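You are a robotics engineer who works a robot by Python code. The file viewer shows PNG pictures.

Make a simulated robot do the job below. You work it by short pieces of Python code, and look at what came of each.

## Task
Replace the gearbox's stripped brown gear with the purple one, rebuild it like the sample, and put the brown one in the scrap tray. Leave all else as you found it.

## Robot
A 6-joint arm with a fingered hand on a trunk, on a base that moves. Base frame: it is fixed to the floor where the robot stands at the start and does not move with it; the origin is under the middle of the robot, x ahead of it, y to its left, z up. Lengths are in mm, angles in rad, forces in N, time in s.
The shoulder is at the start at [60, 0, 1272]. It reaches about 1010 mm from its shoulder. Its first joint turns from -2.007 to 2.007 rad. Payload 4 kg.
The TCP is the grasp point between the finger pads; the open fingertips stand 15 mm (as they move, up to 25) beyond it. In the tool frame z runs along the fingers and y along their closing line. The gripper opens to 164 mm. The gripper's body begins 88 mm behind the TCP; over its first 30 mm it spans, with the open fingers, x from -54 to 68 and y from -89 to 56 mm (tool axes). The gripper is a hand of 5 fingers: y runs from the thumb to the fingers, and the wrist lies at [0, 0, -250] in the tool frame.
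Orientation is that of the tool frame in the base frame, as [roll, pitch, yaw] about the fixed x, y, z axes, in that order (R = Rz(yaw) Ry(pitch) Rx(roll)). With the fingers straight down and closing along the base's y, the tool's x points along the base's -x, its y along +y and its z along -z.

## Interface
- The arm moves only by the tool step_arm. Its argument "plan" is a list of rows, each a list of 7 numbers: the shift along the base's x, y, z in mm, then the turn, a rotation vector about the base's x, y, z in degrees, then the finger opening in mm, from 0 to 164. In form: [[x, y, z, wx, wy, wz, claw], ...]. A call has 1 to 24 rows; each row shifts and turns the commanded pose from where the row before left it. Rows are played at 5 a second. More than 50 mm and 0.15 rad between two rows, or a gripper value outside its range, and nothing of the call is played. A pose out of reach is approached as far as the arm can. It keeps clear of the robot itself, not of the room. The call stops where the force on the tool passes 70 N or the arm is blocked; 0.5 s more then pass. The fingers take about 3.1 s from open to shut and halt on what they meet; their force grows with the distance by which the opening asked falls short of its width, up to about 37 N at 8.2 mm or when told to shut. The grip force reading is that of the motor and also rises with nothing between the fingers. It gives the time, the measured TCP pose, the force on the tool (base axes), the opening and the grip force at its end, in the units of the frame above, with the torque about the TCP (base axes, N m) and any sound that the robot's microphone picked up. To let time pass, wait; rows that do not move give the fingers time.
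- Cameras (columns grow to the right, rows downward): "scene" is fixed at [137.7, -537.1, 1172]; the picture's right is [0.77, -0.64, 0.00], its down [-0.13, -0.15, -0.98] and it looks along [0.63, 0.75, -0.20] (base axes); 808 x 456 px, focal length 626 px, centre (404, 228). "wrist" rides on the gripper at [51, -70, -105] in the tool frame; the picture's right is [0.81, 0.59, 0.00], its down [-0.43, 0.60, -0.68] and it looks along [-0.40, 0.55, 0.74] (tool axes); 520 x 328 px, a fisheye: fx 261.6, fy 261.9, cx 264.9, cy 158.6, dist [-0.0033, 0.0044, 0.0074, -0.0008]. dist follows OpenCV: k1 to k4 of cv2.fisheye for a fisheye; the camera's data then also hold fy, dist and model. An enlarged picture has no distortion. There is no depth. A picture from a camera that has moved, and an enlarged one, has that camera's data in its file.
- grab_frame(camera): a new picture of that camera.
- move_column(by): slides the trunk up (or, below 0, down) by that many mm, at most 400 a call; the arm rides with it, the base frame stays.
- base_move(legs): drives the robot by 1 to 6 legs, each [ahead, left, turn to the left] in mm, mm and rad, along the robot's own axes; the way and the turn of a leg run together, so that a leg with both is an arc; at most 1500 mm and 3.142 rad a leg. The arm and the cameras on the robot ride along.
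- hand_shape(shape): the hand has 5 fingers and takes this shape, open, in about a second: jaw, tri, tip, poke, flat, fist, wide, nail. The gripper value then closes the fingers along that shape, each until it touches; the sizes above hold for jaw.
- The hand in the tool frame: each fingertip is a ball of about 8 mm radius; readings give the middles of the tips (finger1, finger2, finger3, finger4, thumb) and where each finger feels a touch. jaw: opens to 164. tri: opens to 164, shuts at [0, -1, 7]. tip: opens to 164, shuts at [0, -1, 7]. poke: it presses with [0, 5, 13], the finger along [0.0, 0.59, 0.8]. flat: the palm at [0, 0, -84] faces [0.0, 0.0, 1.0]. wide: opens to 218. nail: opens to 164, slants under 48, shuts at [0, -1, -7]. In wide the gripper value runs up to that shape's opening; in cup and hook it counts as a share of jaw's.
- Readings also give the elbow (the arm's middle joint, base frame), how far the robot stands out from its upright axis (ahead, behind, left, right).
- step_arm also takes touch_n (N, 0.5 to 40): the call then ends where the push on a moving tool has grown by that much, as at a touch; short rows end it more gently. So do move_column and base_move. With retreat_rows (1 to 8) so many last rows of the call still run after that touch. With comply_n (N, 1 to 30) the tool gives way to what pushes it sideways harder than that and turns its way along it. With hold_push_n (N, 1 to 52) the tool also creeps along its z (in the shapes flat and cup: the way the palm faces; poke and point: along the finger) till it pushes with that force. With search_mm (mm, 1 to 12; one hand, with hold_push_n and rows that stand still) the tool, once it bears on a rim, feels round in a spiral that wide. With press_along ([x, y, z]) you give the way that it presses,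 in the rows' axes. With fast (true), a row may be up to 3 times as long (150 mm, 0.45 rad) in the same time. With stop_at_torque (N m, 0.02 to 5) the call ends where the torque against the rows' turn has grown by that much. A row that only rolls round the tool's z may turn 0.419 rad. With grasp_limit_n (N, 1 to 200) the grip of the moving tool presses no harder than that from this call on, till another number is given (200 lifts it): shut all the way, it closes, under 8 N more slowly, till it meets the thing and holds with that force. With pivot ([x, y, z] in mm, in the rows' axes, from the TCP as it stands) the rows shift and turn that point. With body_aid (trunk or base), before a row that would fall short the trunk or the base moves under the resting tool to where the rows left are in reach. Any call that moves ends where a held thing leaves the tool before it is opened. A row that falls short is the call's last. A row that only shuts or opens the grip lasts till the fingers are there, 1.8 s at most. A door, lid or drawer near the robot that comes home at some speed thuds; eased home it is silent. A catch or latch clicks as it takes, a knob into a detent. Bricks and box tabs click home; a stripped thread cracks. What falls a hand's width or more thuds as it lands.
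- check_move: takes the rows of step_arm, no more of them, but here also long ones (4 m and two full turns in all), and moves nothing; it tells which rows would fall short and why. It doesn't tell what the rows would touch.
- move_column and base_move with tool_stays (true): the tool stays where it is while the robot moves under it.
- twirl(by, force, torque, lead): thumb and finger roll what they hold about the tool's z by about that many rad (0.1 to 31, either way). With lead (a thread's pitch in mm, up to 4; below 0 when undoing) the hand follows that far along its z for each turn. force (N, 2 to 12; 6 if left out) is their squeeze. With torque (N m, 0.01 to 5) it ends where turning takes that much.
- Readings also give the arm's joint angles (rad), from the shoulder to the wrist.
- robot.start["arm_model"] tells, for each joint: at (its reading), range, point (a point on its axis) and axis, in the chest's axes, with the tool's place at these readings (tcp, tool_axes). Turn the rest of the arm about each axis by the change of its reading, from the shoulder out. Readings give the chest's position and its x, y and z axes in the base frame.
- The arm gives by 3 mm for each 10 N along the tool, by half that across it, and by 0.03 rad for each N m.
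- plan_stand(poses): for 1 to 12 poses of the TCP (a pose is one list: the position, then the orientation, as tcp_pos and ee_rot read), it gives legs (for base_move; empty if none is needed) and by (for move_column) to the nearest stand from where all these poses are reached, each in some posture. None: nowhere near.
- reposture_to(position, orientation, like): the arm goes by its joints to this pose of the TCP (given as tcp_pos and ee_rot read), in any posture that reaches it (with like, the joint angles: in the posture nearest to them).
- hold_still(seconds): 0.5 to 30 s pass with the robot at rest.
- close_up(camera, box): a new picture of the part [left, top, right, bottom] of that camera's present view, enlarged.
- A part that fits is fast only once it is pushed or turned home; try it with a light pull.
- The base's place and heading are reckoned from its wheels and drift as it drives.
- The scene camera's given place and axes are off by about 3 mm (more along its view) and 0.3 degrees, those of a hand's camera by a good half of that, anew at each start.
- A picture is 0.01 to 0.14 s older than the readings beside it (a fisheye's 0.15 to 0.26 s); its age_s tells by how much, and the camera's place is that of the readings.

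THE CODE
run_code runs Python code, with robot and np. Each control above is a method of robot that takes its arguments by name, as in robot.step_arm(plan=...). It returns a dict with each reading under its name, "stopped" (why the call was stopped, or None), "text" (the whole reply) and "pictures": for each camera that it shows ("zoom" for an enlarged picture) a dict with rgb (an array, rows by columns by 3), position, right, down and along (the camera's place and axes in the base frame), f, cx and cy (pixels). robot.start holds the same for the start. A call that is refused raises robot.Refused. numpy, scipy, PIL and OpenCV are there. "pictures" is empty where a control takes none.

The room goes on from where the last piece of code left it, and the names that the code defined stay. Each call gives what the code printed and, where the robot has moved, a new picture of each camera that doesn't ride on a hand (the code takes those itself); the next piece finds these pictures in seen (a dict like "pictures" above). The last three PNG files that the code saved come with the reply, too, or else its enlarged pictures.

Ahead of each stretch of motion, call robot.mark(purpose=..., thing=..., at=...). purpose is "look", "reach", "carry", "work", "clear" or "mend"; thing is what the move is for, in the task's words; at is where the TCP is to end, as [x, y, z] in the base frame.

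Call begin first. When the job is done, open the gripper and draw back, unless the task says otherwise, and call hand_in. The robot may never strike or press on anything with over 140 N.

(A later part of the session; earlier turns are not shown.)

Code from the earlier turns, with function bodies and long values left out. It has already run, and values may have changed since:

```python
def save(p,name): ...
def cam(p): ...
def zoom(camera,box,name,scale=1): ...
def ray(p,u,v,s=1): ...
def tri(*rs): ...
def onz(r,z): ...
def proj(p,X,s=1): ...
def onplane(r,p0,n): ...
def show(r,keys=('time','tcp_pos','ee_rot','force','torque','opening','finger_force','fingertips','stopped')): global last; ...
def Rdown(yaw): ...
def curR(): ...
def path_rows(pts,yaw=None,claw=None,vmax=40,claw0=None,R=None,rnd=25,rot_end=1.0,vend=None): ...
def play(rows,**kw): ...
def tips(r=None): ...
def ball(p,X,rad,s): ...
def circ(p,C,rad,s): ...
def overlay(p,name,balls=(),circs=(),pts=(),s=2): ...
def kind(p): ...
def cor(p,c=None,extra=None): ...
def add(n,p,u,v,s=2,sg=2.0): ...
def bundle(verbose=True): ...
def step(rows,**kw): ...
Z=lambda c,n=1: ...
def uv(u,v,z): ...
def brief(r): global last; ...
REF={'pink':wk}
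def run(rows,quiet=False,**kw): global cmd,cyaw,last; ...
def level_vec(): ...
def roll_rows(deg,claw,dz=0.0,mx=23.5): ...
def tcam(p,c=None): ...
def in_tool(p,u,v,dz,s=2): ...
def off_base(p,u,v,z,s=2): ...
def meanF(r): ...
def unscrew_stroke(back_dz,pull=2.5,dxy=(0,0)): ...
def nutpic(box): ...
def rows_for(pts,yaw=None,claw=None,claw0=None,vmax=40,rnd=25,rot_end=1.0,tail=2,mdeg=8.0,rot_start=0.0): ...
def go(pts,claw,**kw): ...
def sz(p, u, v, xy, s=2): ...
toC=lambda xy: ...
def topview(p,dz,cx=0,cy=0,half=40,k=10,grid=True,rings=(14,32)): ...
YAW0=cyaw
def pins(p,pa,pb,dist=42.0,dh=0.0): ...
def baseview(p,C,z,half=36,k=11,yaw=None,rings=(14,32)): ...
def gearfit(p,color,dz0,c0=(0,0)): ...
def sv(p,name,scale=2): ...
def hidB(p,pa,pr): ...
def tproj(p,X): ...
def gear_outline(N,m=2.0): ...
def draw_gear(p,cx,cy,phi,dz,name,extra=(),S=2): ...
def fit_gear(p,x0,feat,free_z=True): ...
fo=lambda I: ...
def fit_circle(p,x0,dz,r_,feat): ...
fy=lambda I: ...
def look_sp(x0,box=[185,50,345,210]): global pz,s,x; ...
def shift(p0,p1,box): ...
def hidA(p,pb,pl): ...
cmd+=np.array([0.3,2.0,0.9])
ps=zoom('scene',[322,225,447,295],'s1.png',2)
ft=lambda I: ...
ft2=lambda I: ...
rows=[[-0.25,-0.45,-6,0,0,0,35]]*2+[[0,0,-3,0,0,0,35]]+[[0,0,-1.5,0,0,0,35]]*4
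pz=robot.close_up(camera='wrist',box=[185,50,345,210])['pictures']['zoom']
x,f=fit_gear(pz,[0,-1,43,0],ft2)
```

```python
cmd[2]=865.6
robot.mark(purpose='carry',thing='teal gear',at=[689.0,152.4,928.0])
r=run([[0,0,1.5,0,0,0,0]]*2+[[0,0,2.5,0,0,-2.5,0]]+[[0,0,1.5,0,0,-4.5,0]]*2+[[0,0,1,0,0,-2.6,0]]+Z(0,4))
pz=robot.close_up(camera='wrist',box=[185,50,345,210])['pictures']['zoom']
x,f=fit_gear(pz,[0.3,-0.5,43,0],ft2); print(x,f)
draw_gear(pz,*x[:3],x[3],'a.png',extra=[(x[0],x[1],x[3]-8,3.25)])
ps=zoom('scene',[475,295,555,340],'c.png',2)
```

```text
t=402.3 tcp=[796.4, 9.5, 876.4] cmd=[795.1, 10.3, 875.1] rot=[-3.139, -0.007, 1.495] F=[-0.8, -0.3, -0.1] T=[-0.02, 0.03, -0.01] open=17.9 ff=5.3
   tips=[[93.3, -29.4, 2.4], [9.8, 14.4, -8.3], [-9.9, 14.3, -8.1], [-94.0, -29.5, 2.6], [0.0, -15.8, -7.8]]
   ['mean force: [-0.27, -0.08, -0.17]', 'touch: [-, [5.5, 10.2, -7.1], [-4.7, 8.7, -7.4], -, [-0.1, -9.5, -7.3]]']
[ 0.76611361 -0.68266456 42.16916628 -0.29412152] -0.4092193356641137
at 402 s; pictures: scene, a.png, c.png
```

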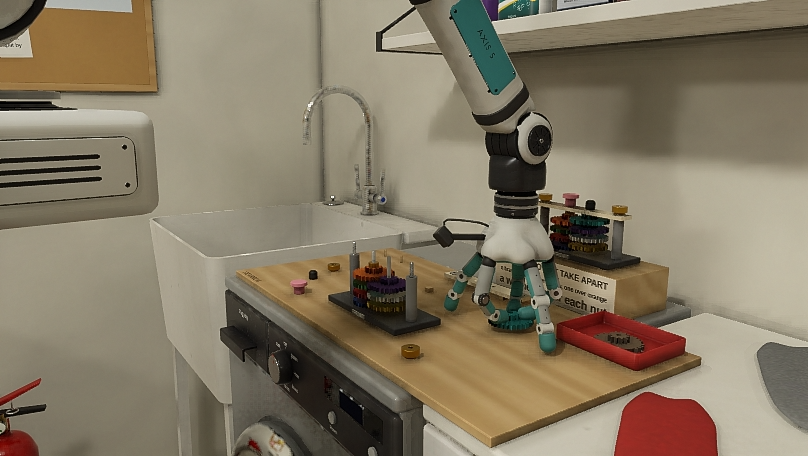

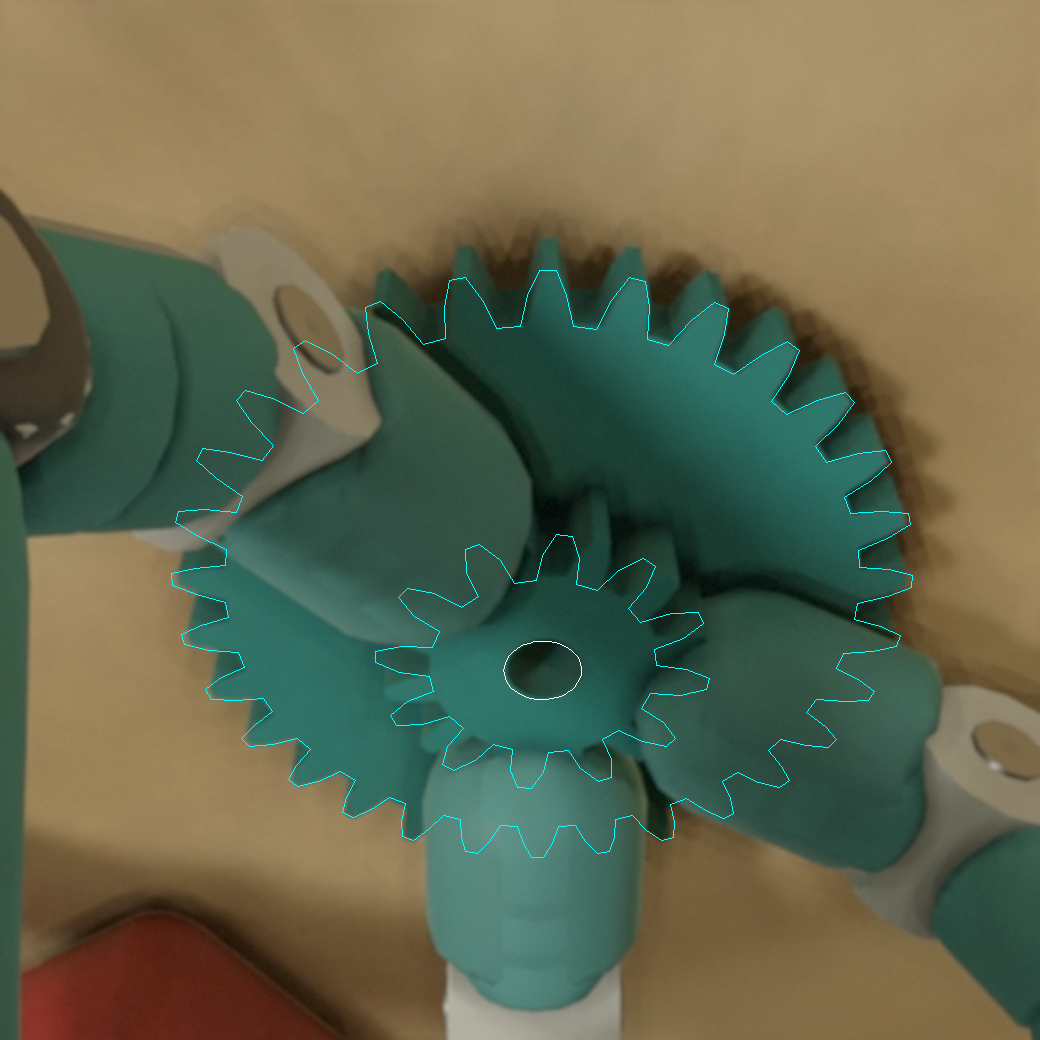

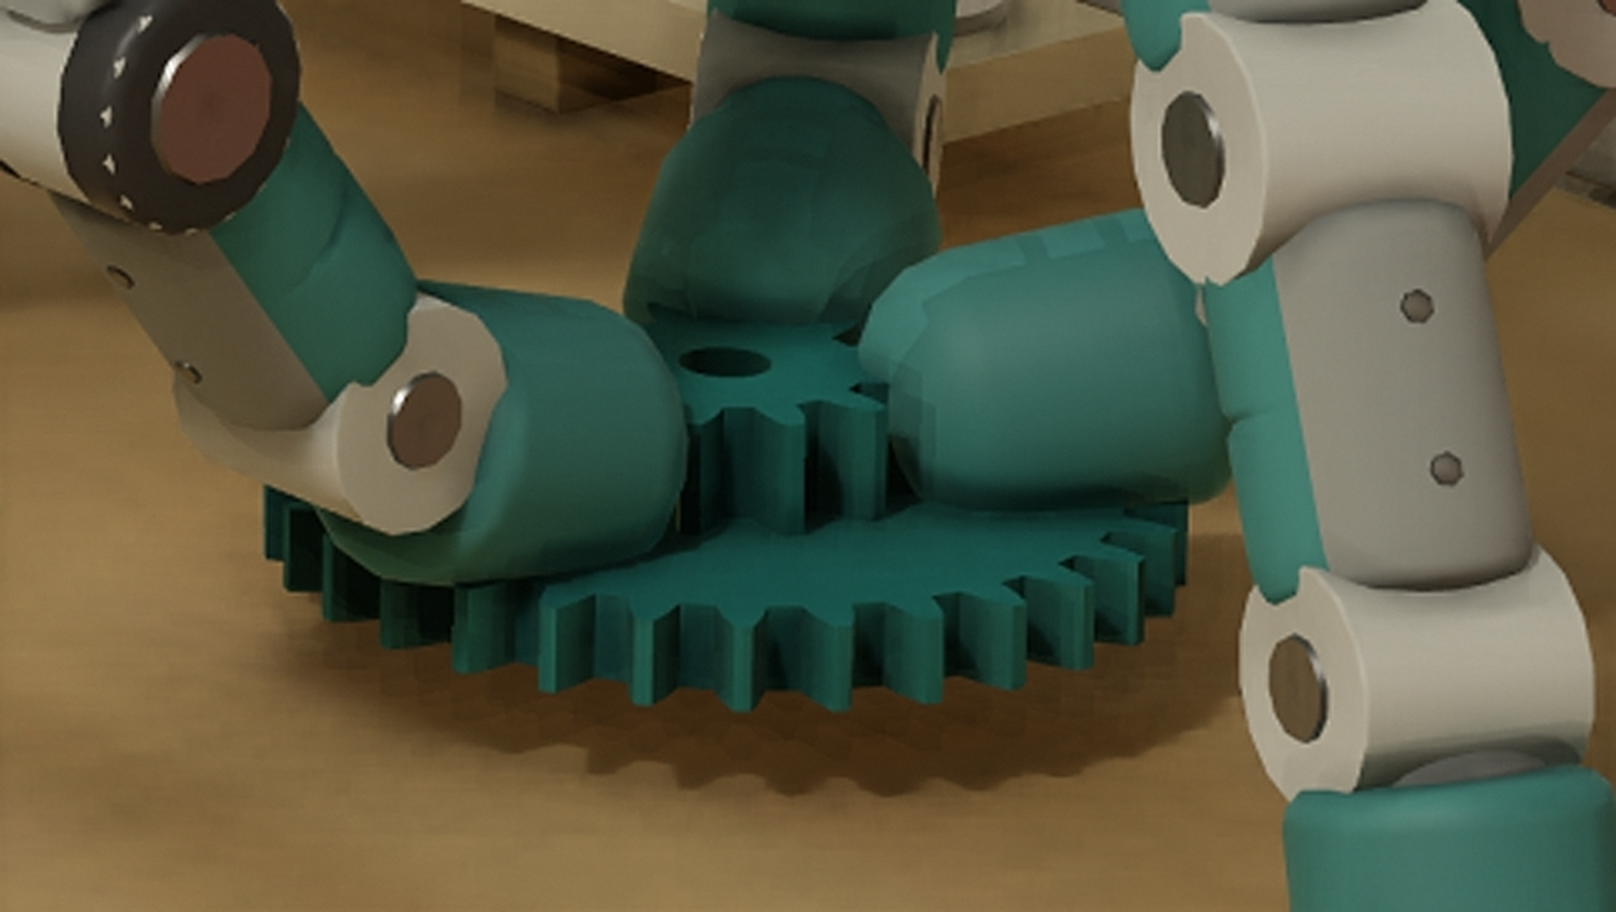

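```python
r=go([[793,13,955],[760,55,982],[688.8,152.0,982],[688.8,152.0,963.0]],claw=0,yaw=YAW0,vmax=24,rnd=30,tail=3)
ps=zoom('scene',[322,215,447,285],'s1.png',2)
pz=robot.close_up(camera='wrist',box=[185,50,345,210])['pictures']['zoom']
x,f=fit_gear(pz,[0.7,-0.7,42,-0.3],ft2); print(x,f)
draw_gear(pz,*x[:3],x[3],'a.png',extra=[(x[0],x[1],x[3]-8,3.25)])
pw=zoom('wrist',[170,40,370,240],'w1.png',2)
```

```text
t=406.2 tcp=[687.1, 151.5, 963.3] cmd=[688.8, 152.0, 963.0] rot=[-3.14, -0.003, 1.485] F=[-0.4, 0.2, -0.1] T=[0.02, 0.01, -0.01] open=17.6 ff=4.8
   tips=[[93.3, -29.4, 2.4], [9.8, 14.4, -8.3], [-9.9, 14.3, -8.1], [-94.0, -29.5, 2.6], [0.0, -15.8, -7.8]]
   ['mean force: [-0.12, 0.39, 0.12]', 'touch: [-, [5.7, 10.3, -7.1], [-5.1, 8.4, -7.4], -, [0.2, -10.3, -7.5]]']
[ 1.21617782 -0.75537304 41.82802397  0.10259083] -0.2473326788420634
at 406 s; pictures: scene, s1.png, a.png, w1.png
```

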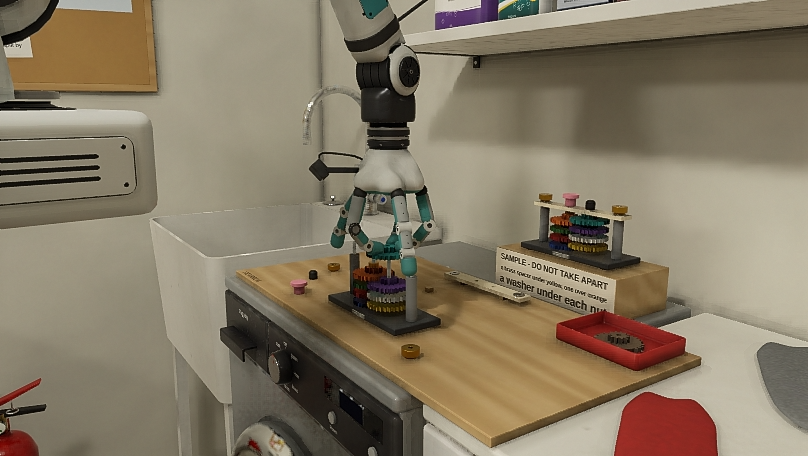

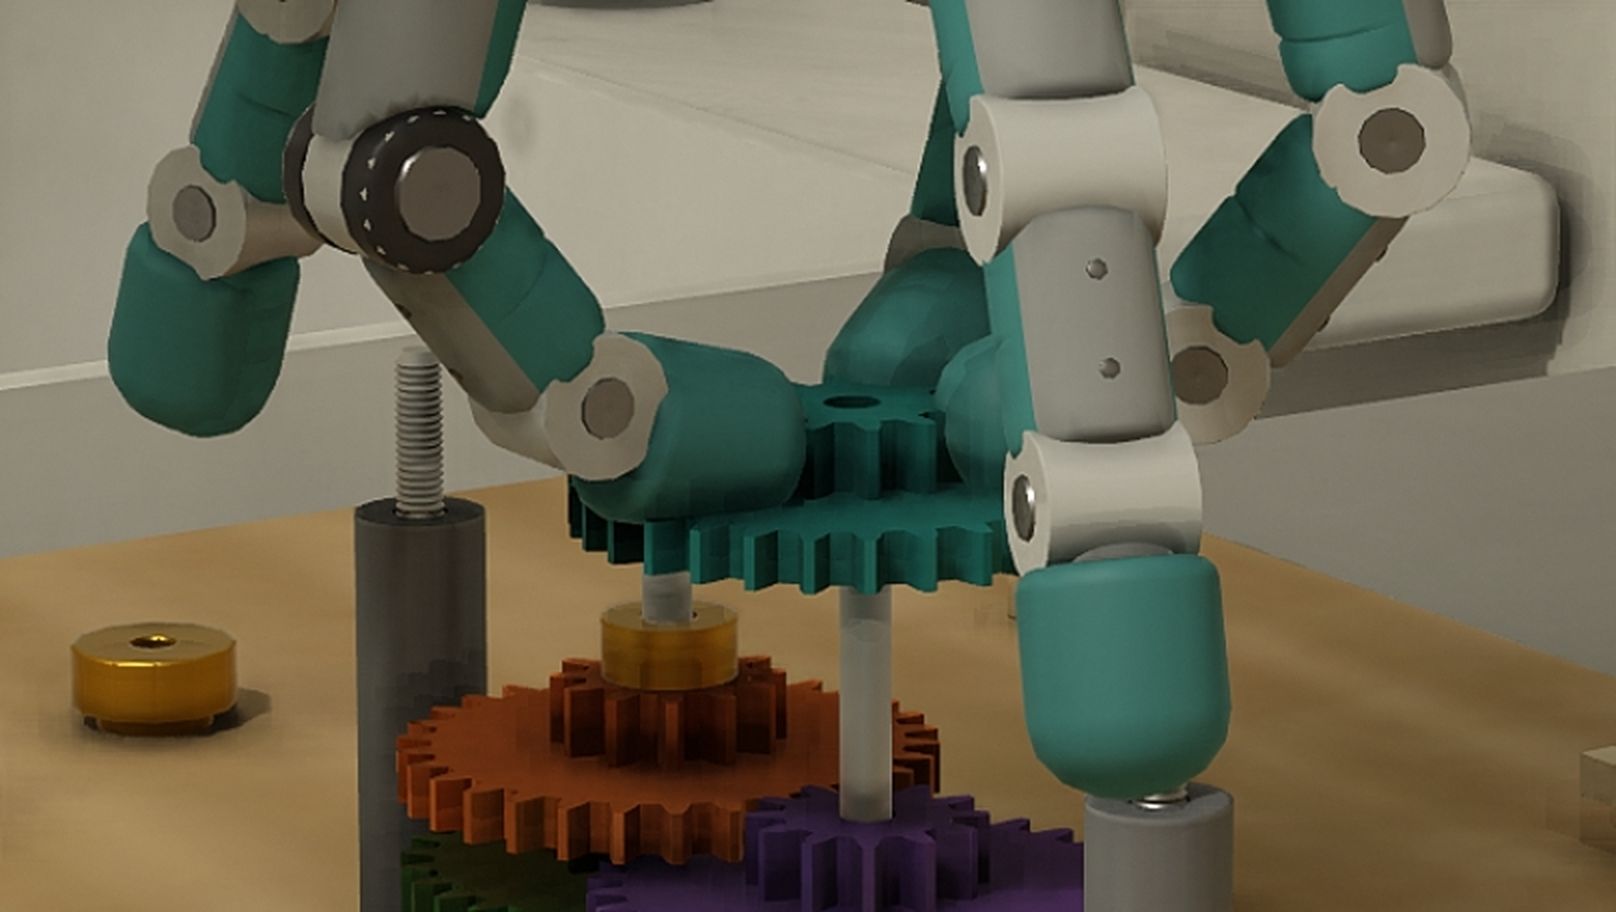

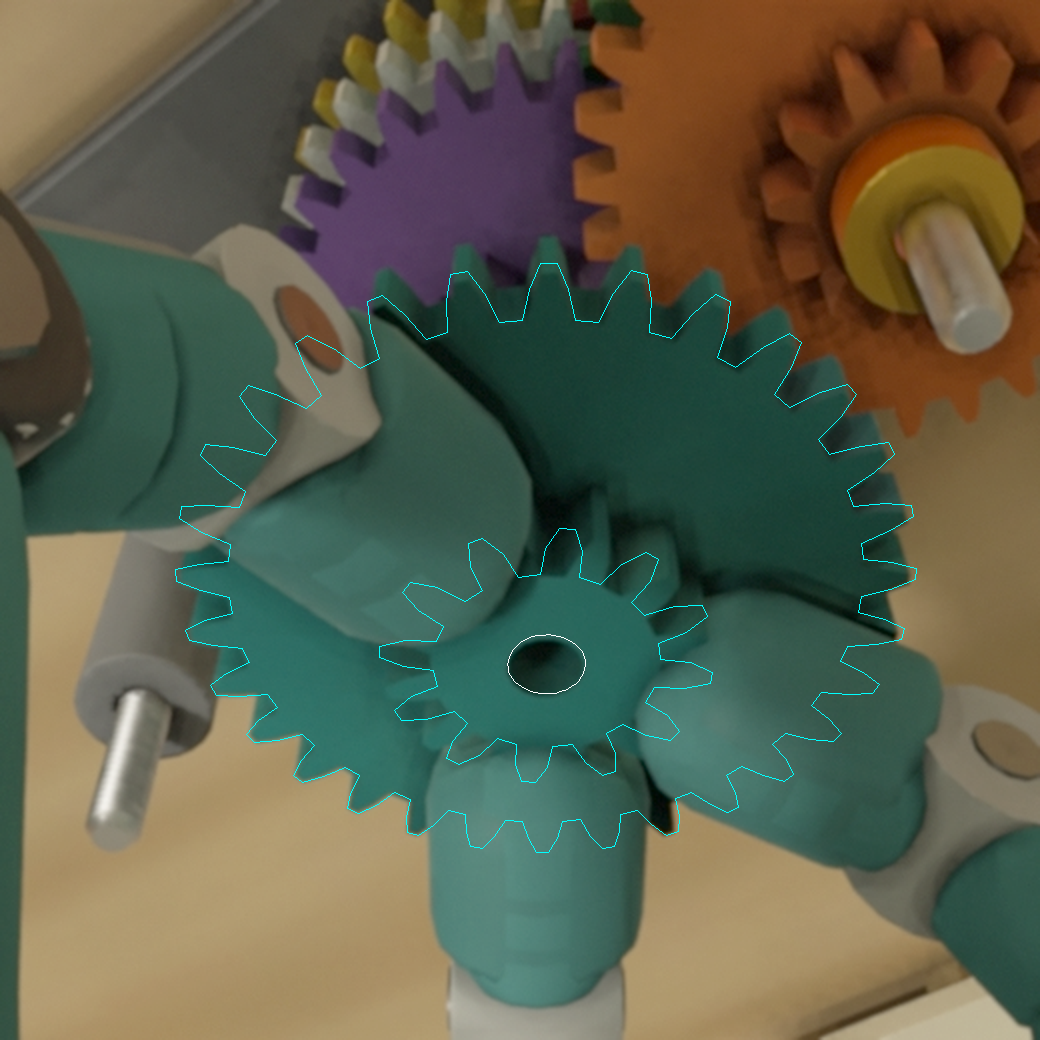

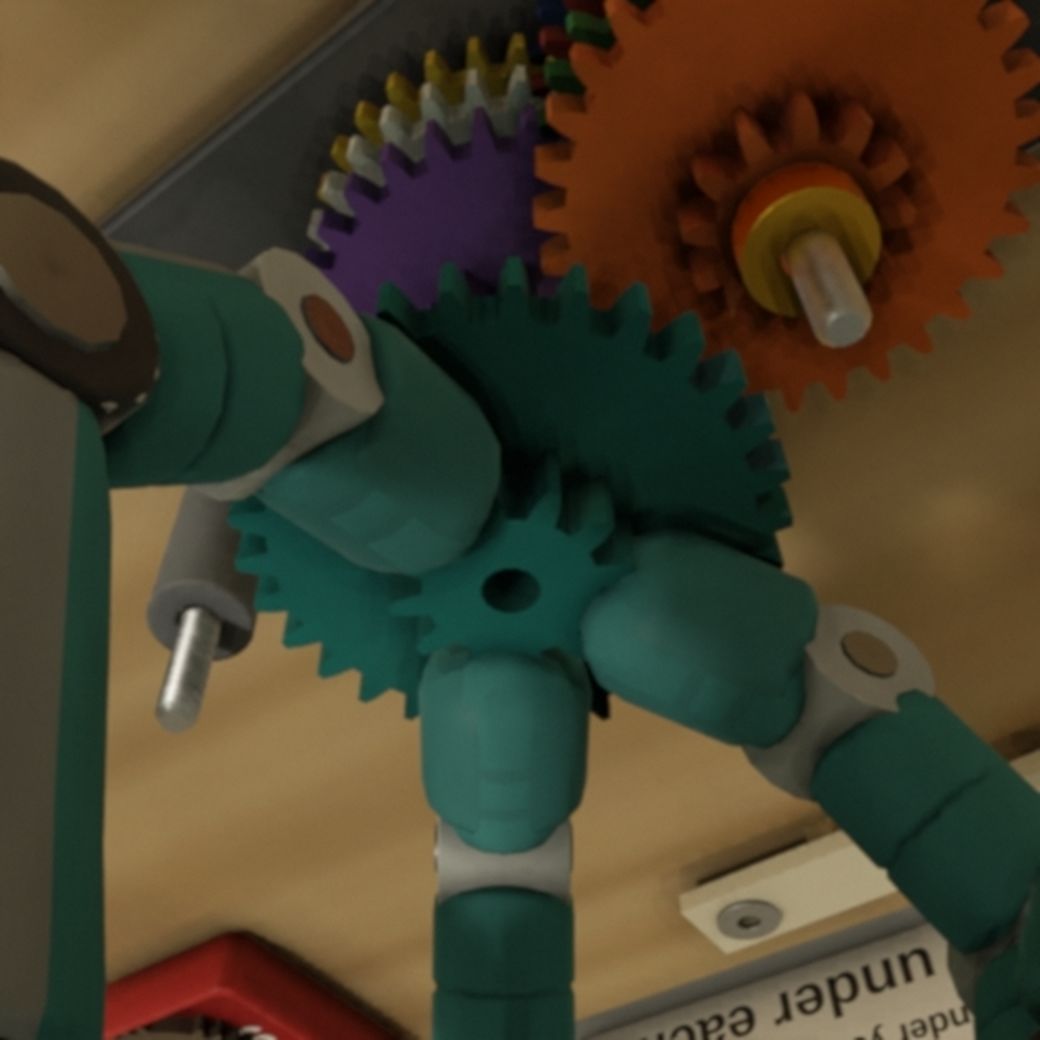

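```python
dz,a,rr,b=hidB(pw,(845,325),(177,714)); print(dz,a,rr,b,np.degrees(np.arctan2(*(a-rr)[::-1])))
print('hole',in_tool(pw,511,590,-7.9))
```

```text
10.12199723493794 [42.77451479  2.6615666 ] [-56.41781914   1.42832361] [0.77776051 2.13942743] 0.7123128868847891
hole [ 1.02118249 -0.6214302  -7.9       ]
at 406 s; pictures: none, as the robot has not moved
```

```python
r=run([[1.1,-0.1,-0.8,0,0,-0.35,0]]*2+Z(0,3))
ps=zoom('scene',[322,215,447,285],'s1.png',2)
pw=zoom('wrist',[170,40,370,240],'w1.png',2)
```

```text
t=407.3 tcp=[690.8, 151.6, 961.7] cmd=[691.0, 151.8, 961.4] rot=[-3.138, -0.003, 1.472] F=[0.4, 0.3, 0.2] T=[-0.06, -0.03, 0.01] open=17.6 ff=4.5
   tips=[[93.3, -29.4, 2.4], [9.8, 14.4, -8.3], [-9.9, 14.3, -8.1], [-94.0, -29.5, 2.6], [0.0, -15.8, -7.8]]
   ['mean force: [-0.34, 0.27, 0.0]', 'touch: [-, [6.7, 9.0, -7.1], [-4.7, 9.6, -7.0], -, [0.1, -11.5, -7.3]]']
at 407 s; pictures: scene, s1.png, w1.png
```

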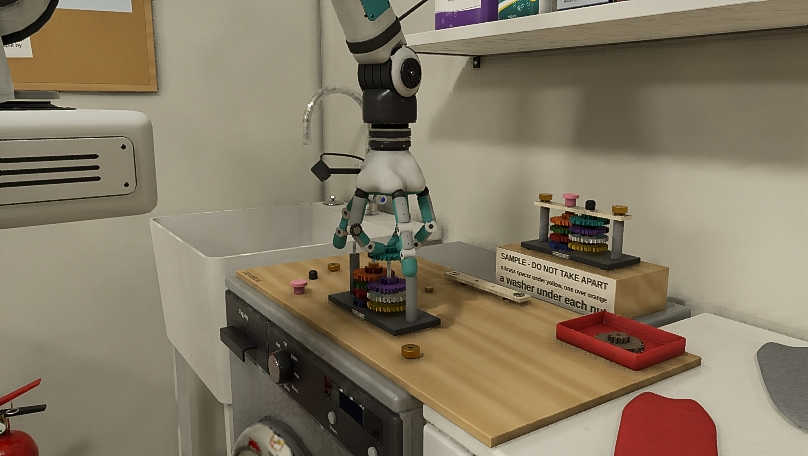

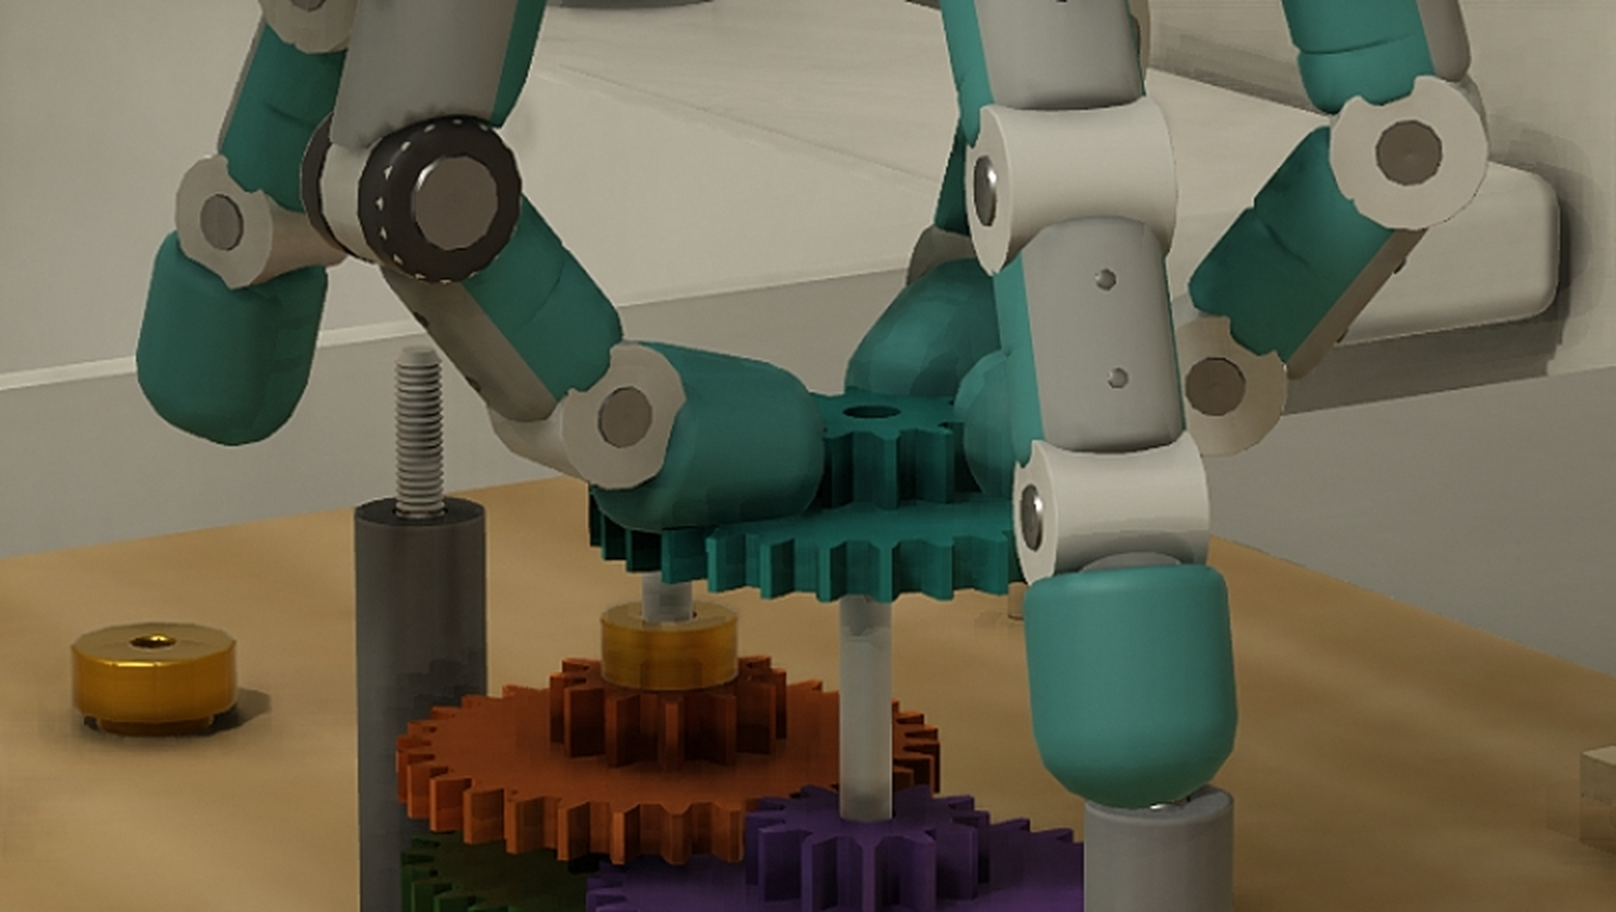

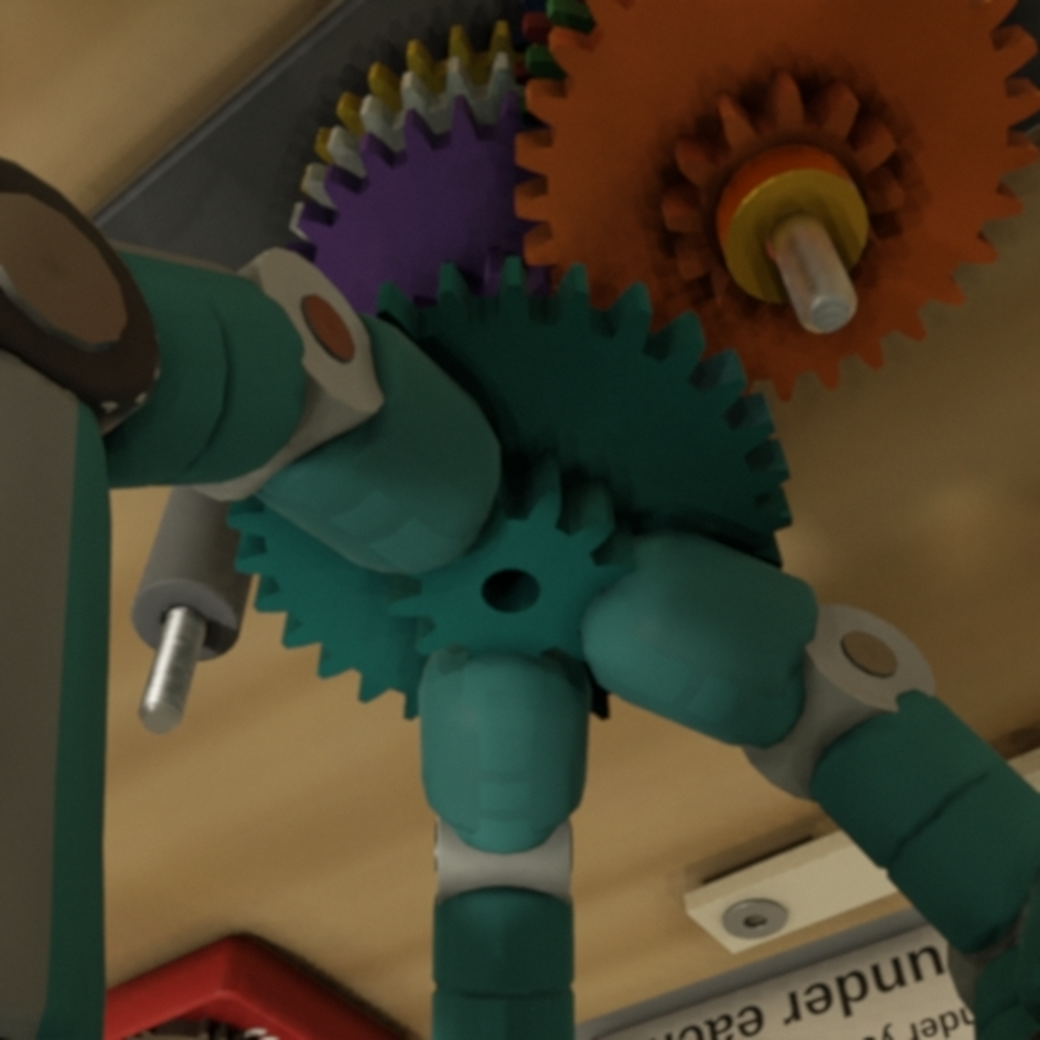

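```python
rows=[[-0.8,0.2,-0.4,0,0,0,0]]+[[0,0,-1.5,0,0,0,0]]*4+[[0,0,-3.6,0,0,0,0]]*5+Z(0,3)
r=run(rows,touch_n=2.8)
ps=zoom('scene',[322,215,447,285],'s1.png',2)
pw=zoom('wrist',[170,40,370,240],'w1.png',2)
```

```text
t=410.1 tcp=[690.5, 152.2, 935.8] cmd=[690.2, 152.0, 937.0] rot=[-3.14, -0.003, 1.472] F=[-1.0, -0.3, 0.4] T=[0.01, 0.01, -0.03] open=17.8 ff=5.0
   tips=[[93.3, -29.4, 2.4], [9.8, 14.4, -8.3], [-9.9, 12.7, -8.1], [-94.0, -29.5, 2.6], [0.0, -15.8, -7.8]]
   ['mean force: [-1.04, -0.37, -0.24]', 'touch: [-, [6.5, 9.4, -7.6], [-4.0, 9.1, -8.2], -, [0.3, -10.9, -7.2]]']
at 410 s; pictures: scene, s1.png, w1.png
```

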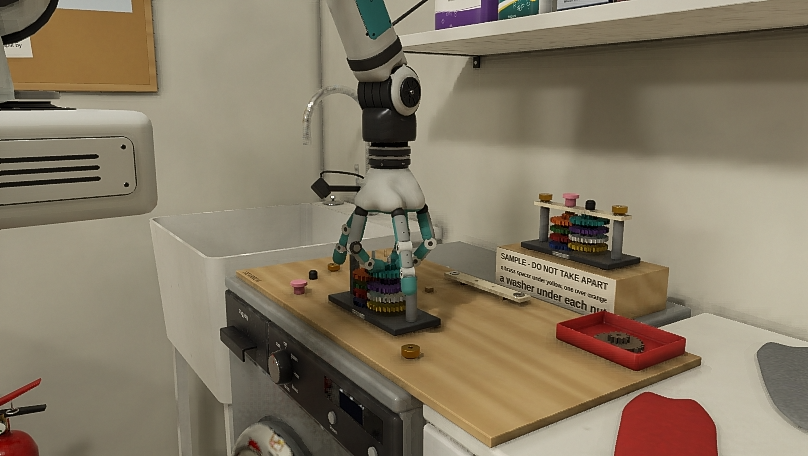

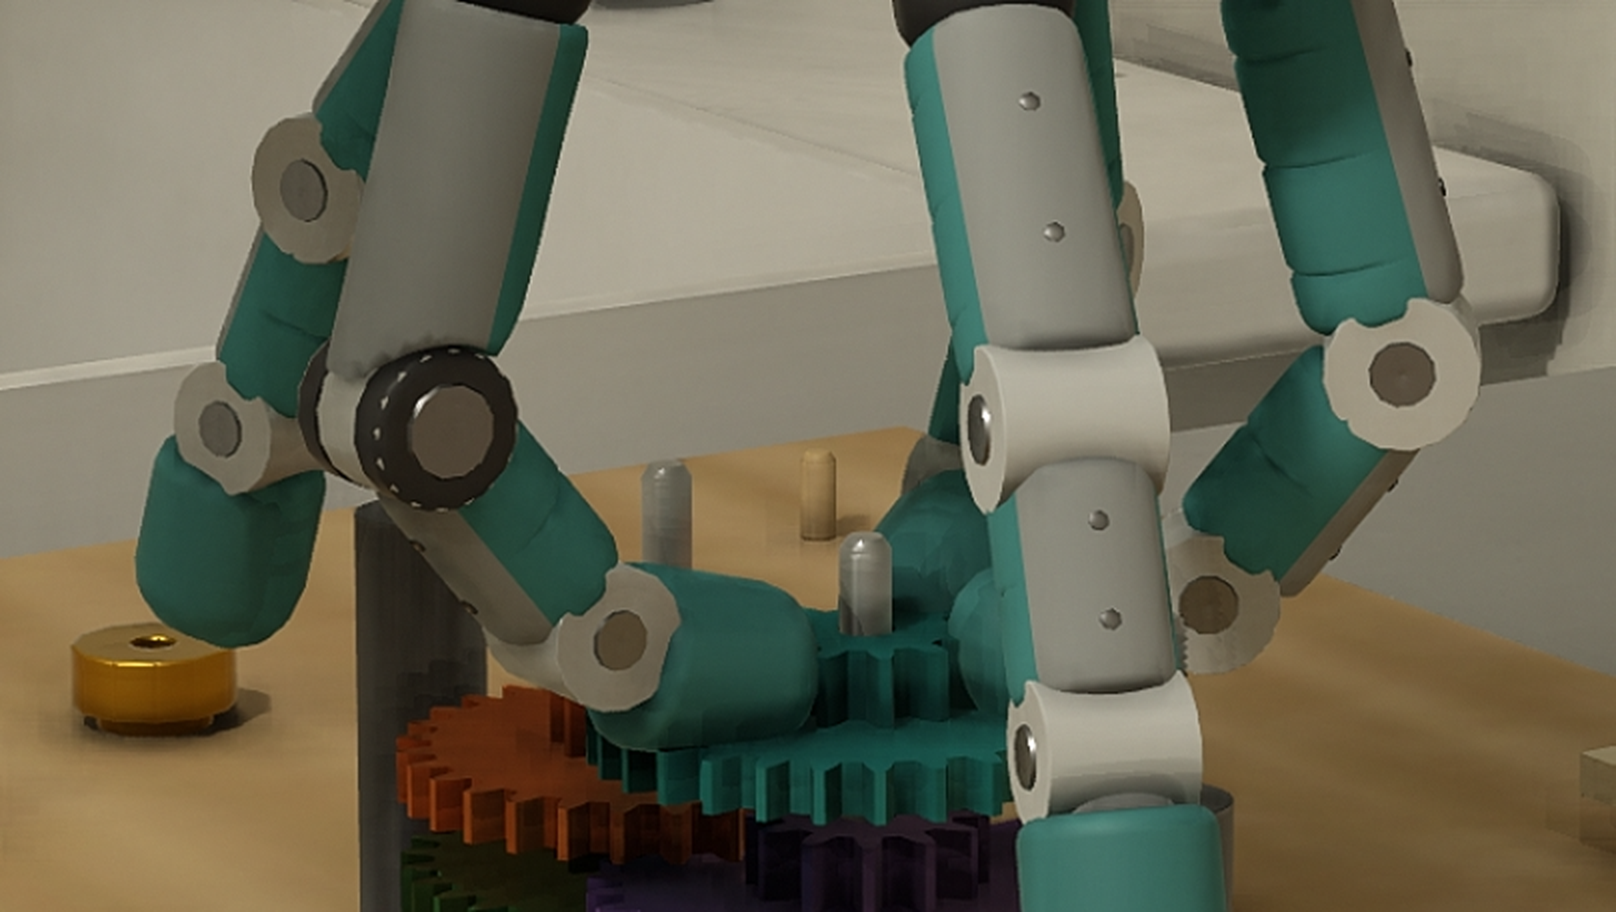

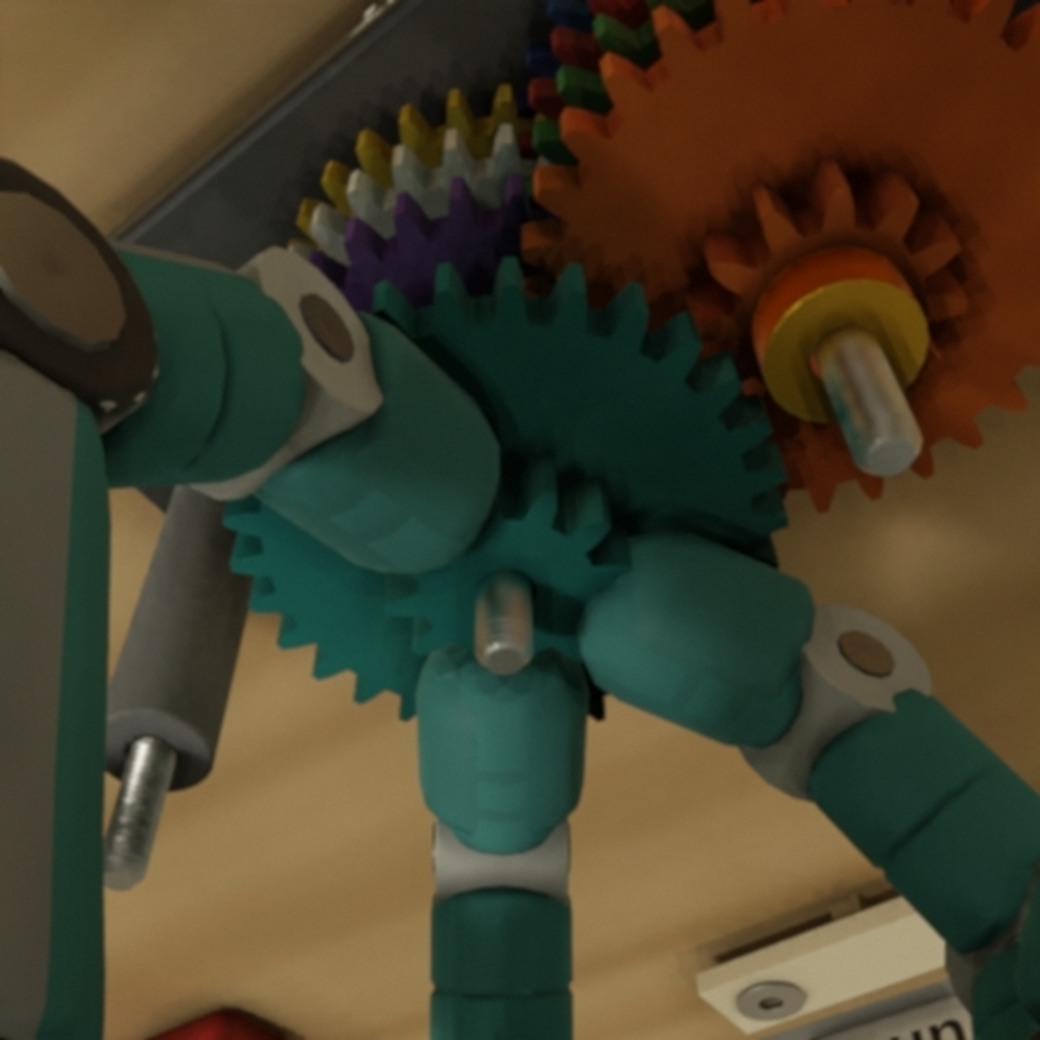

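```python
rows=[[-0.1,0,-1.5,0,0,0,0]]*4+[[0,0,-1.0,0,0,0,0]]*2+Z(0,2)
r=run(rows,touch_n=3)
ps=zoom('scene',[322,225,447,295],'s1.png',2)
pw=zoom('wrist',[170,40,370,240],'w1.png',2)
```

```text
t=412.1 tcp=[689.4, 152.0, 929.4] cmd=[689.8, 152.0, 929.4] rot=[-3.14, -0.003, 1.472] F=[-0.8, -0.9, 1.7] T=[0.0, 0.01, -0.05] open=17.9 ff=5.6
   tips=[[93.3, -29.4, 2.4], [9.8, 14.4, -8.3], [-9.9, 12.7, -8.1], [-94.0, -29.5, 2.6], [0.0, -15.8, -7.8]]
   ['mean force: [-1.36, -1.36, 0.71]', 'touch: [-, [6.6, 8.2, -8.4], [-5.7, 10.0, -7.3], -, [-0.3, -10.6, -7.1]]', "stopped in row 8: the force on the tool changed by as much as was asked; the commanded pose now lies on the row's line, as far along as the tool got"]
at 412 s; pictures: scene, s1.png, w1.png
```

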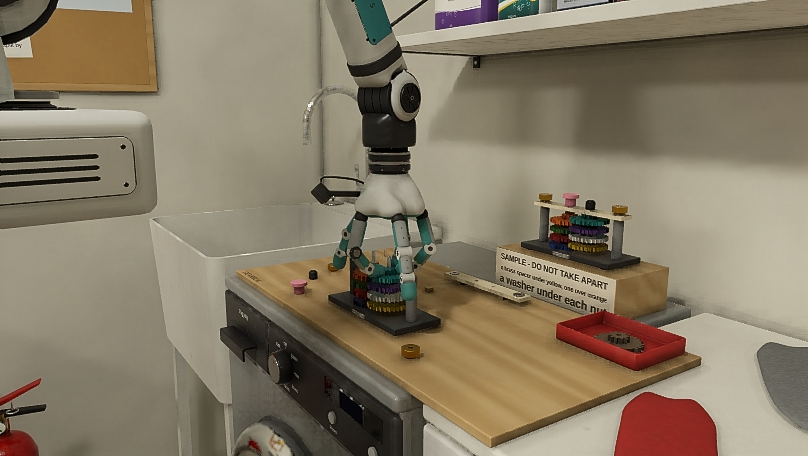

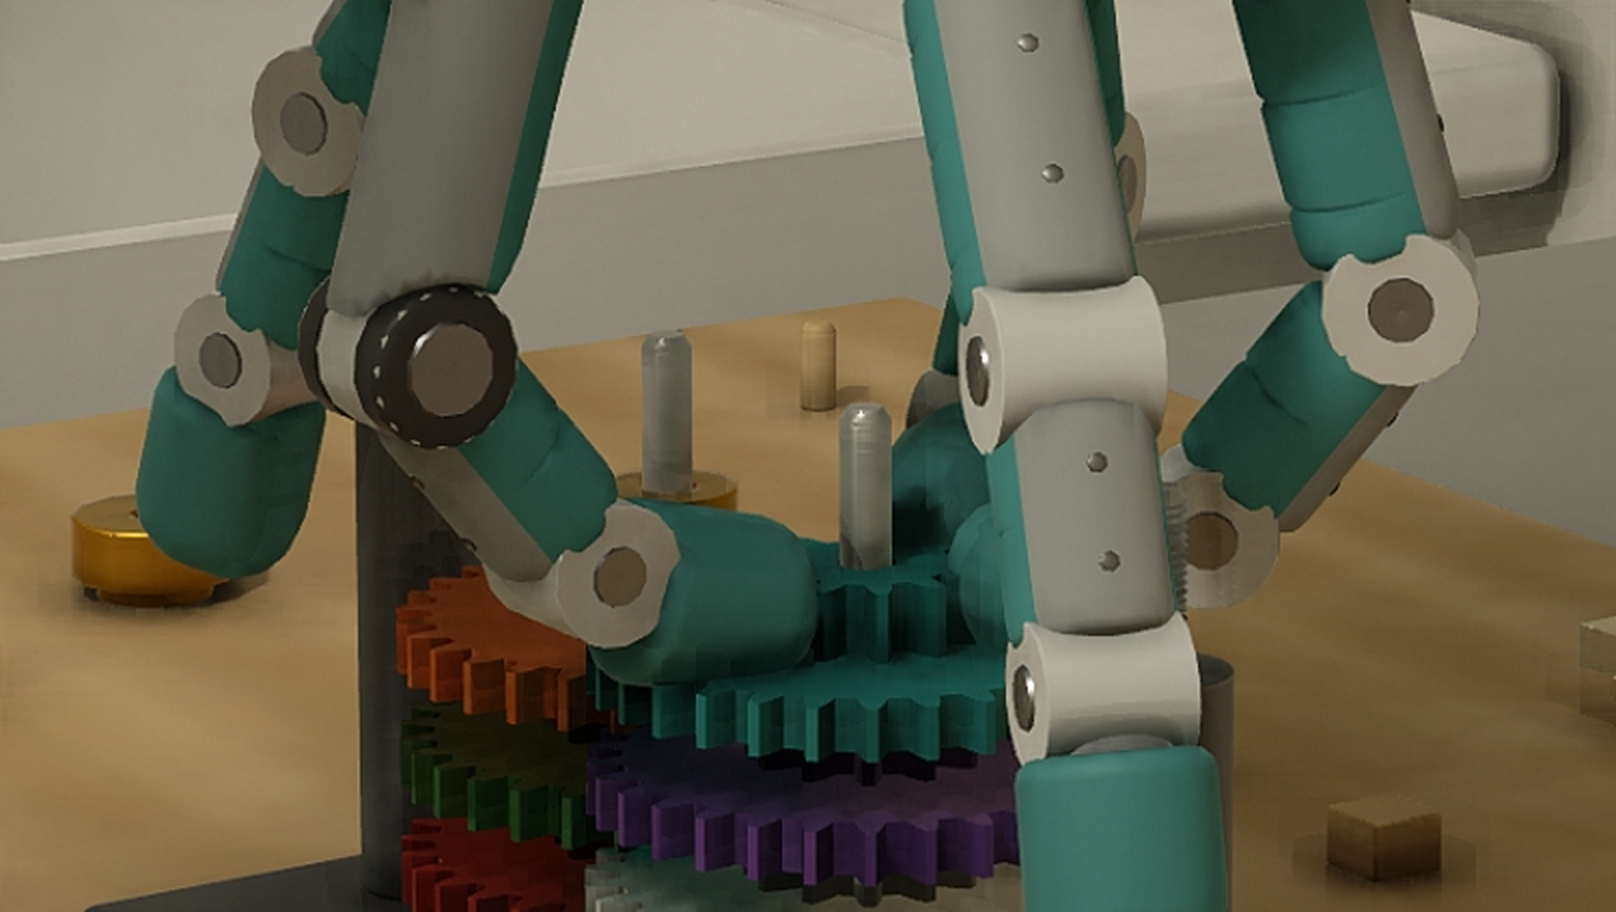

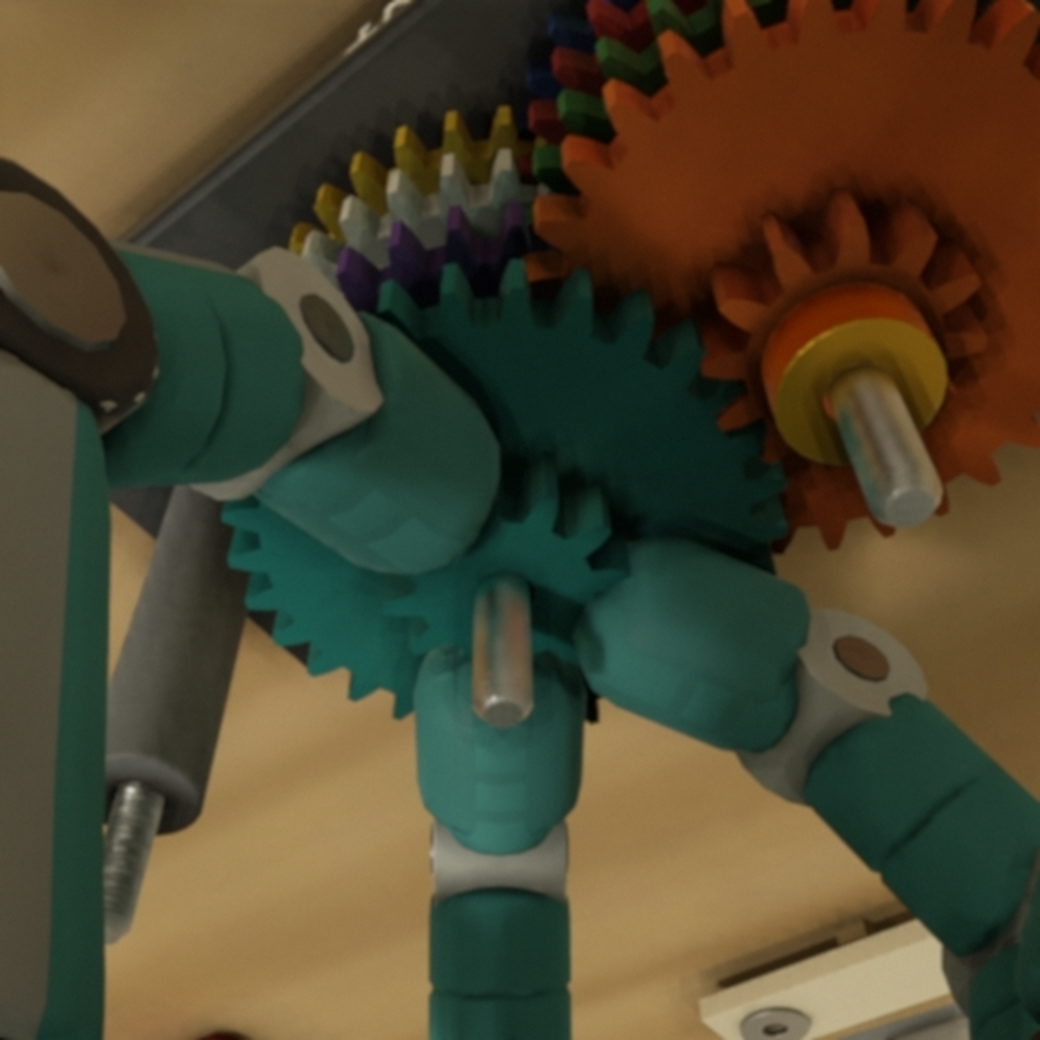

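```python
robot.mark(purpose='clear',thing='teal gear',at=[720,152,990])
run([[-0.3,-0.3,0,0,0,0,35]])
r=go([[689.5,151.7,975],[722,151.5,990]],claw=35,yaw=YAW0,vmax=36,rnd=14,tail=1)
ps=zoom('scene',[322,235,447,305],'s1.png',2)
pp=zoom('scene',[435,255,540,314],'s2.png',2)
sv(REF['plate'],'c.png')
```

```text
t=413.9 tcp=[689.4, 151.5, 929.4] cmd=[689.5, 151.7, 929.4] rot=[-3.14, -0.003, 1.472] F=[1.0, 0.0, 0.8] T=[-0.01, -0.01, 0.01] open=35.5 ff=0.1
   tips=[[111.9, -37.2, -11.0], [15.4, 21.0, -7.2], [-15.0, 19.4, -7.1], [-111.5, -36.9, -11.2], [-0.4, -26.0, -7.7]]
   []
t=415.0 tcp=[722.2, 152.8, 989.7] cmd=[722.0, 151.5, 990.0] rot=[-3.139, -0.001, 1.479] F=[0.5, -1.2, 0.3] T=[0.0, -0.04, 0.02] open=35.5 ff=0.0
   tips=[[113.1, -37.0, -10.6], [15.4, 21.0, -7.2], [-15.0, 19.4, -7.1], [-113.4, -36.6, -10.1], [-0.4, -26.0, -7.7]]
   []
at 415 s; pictures: scene, s1.png, s2.png, c.png
```

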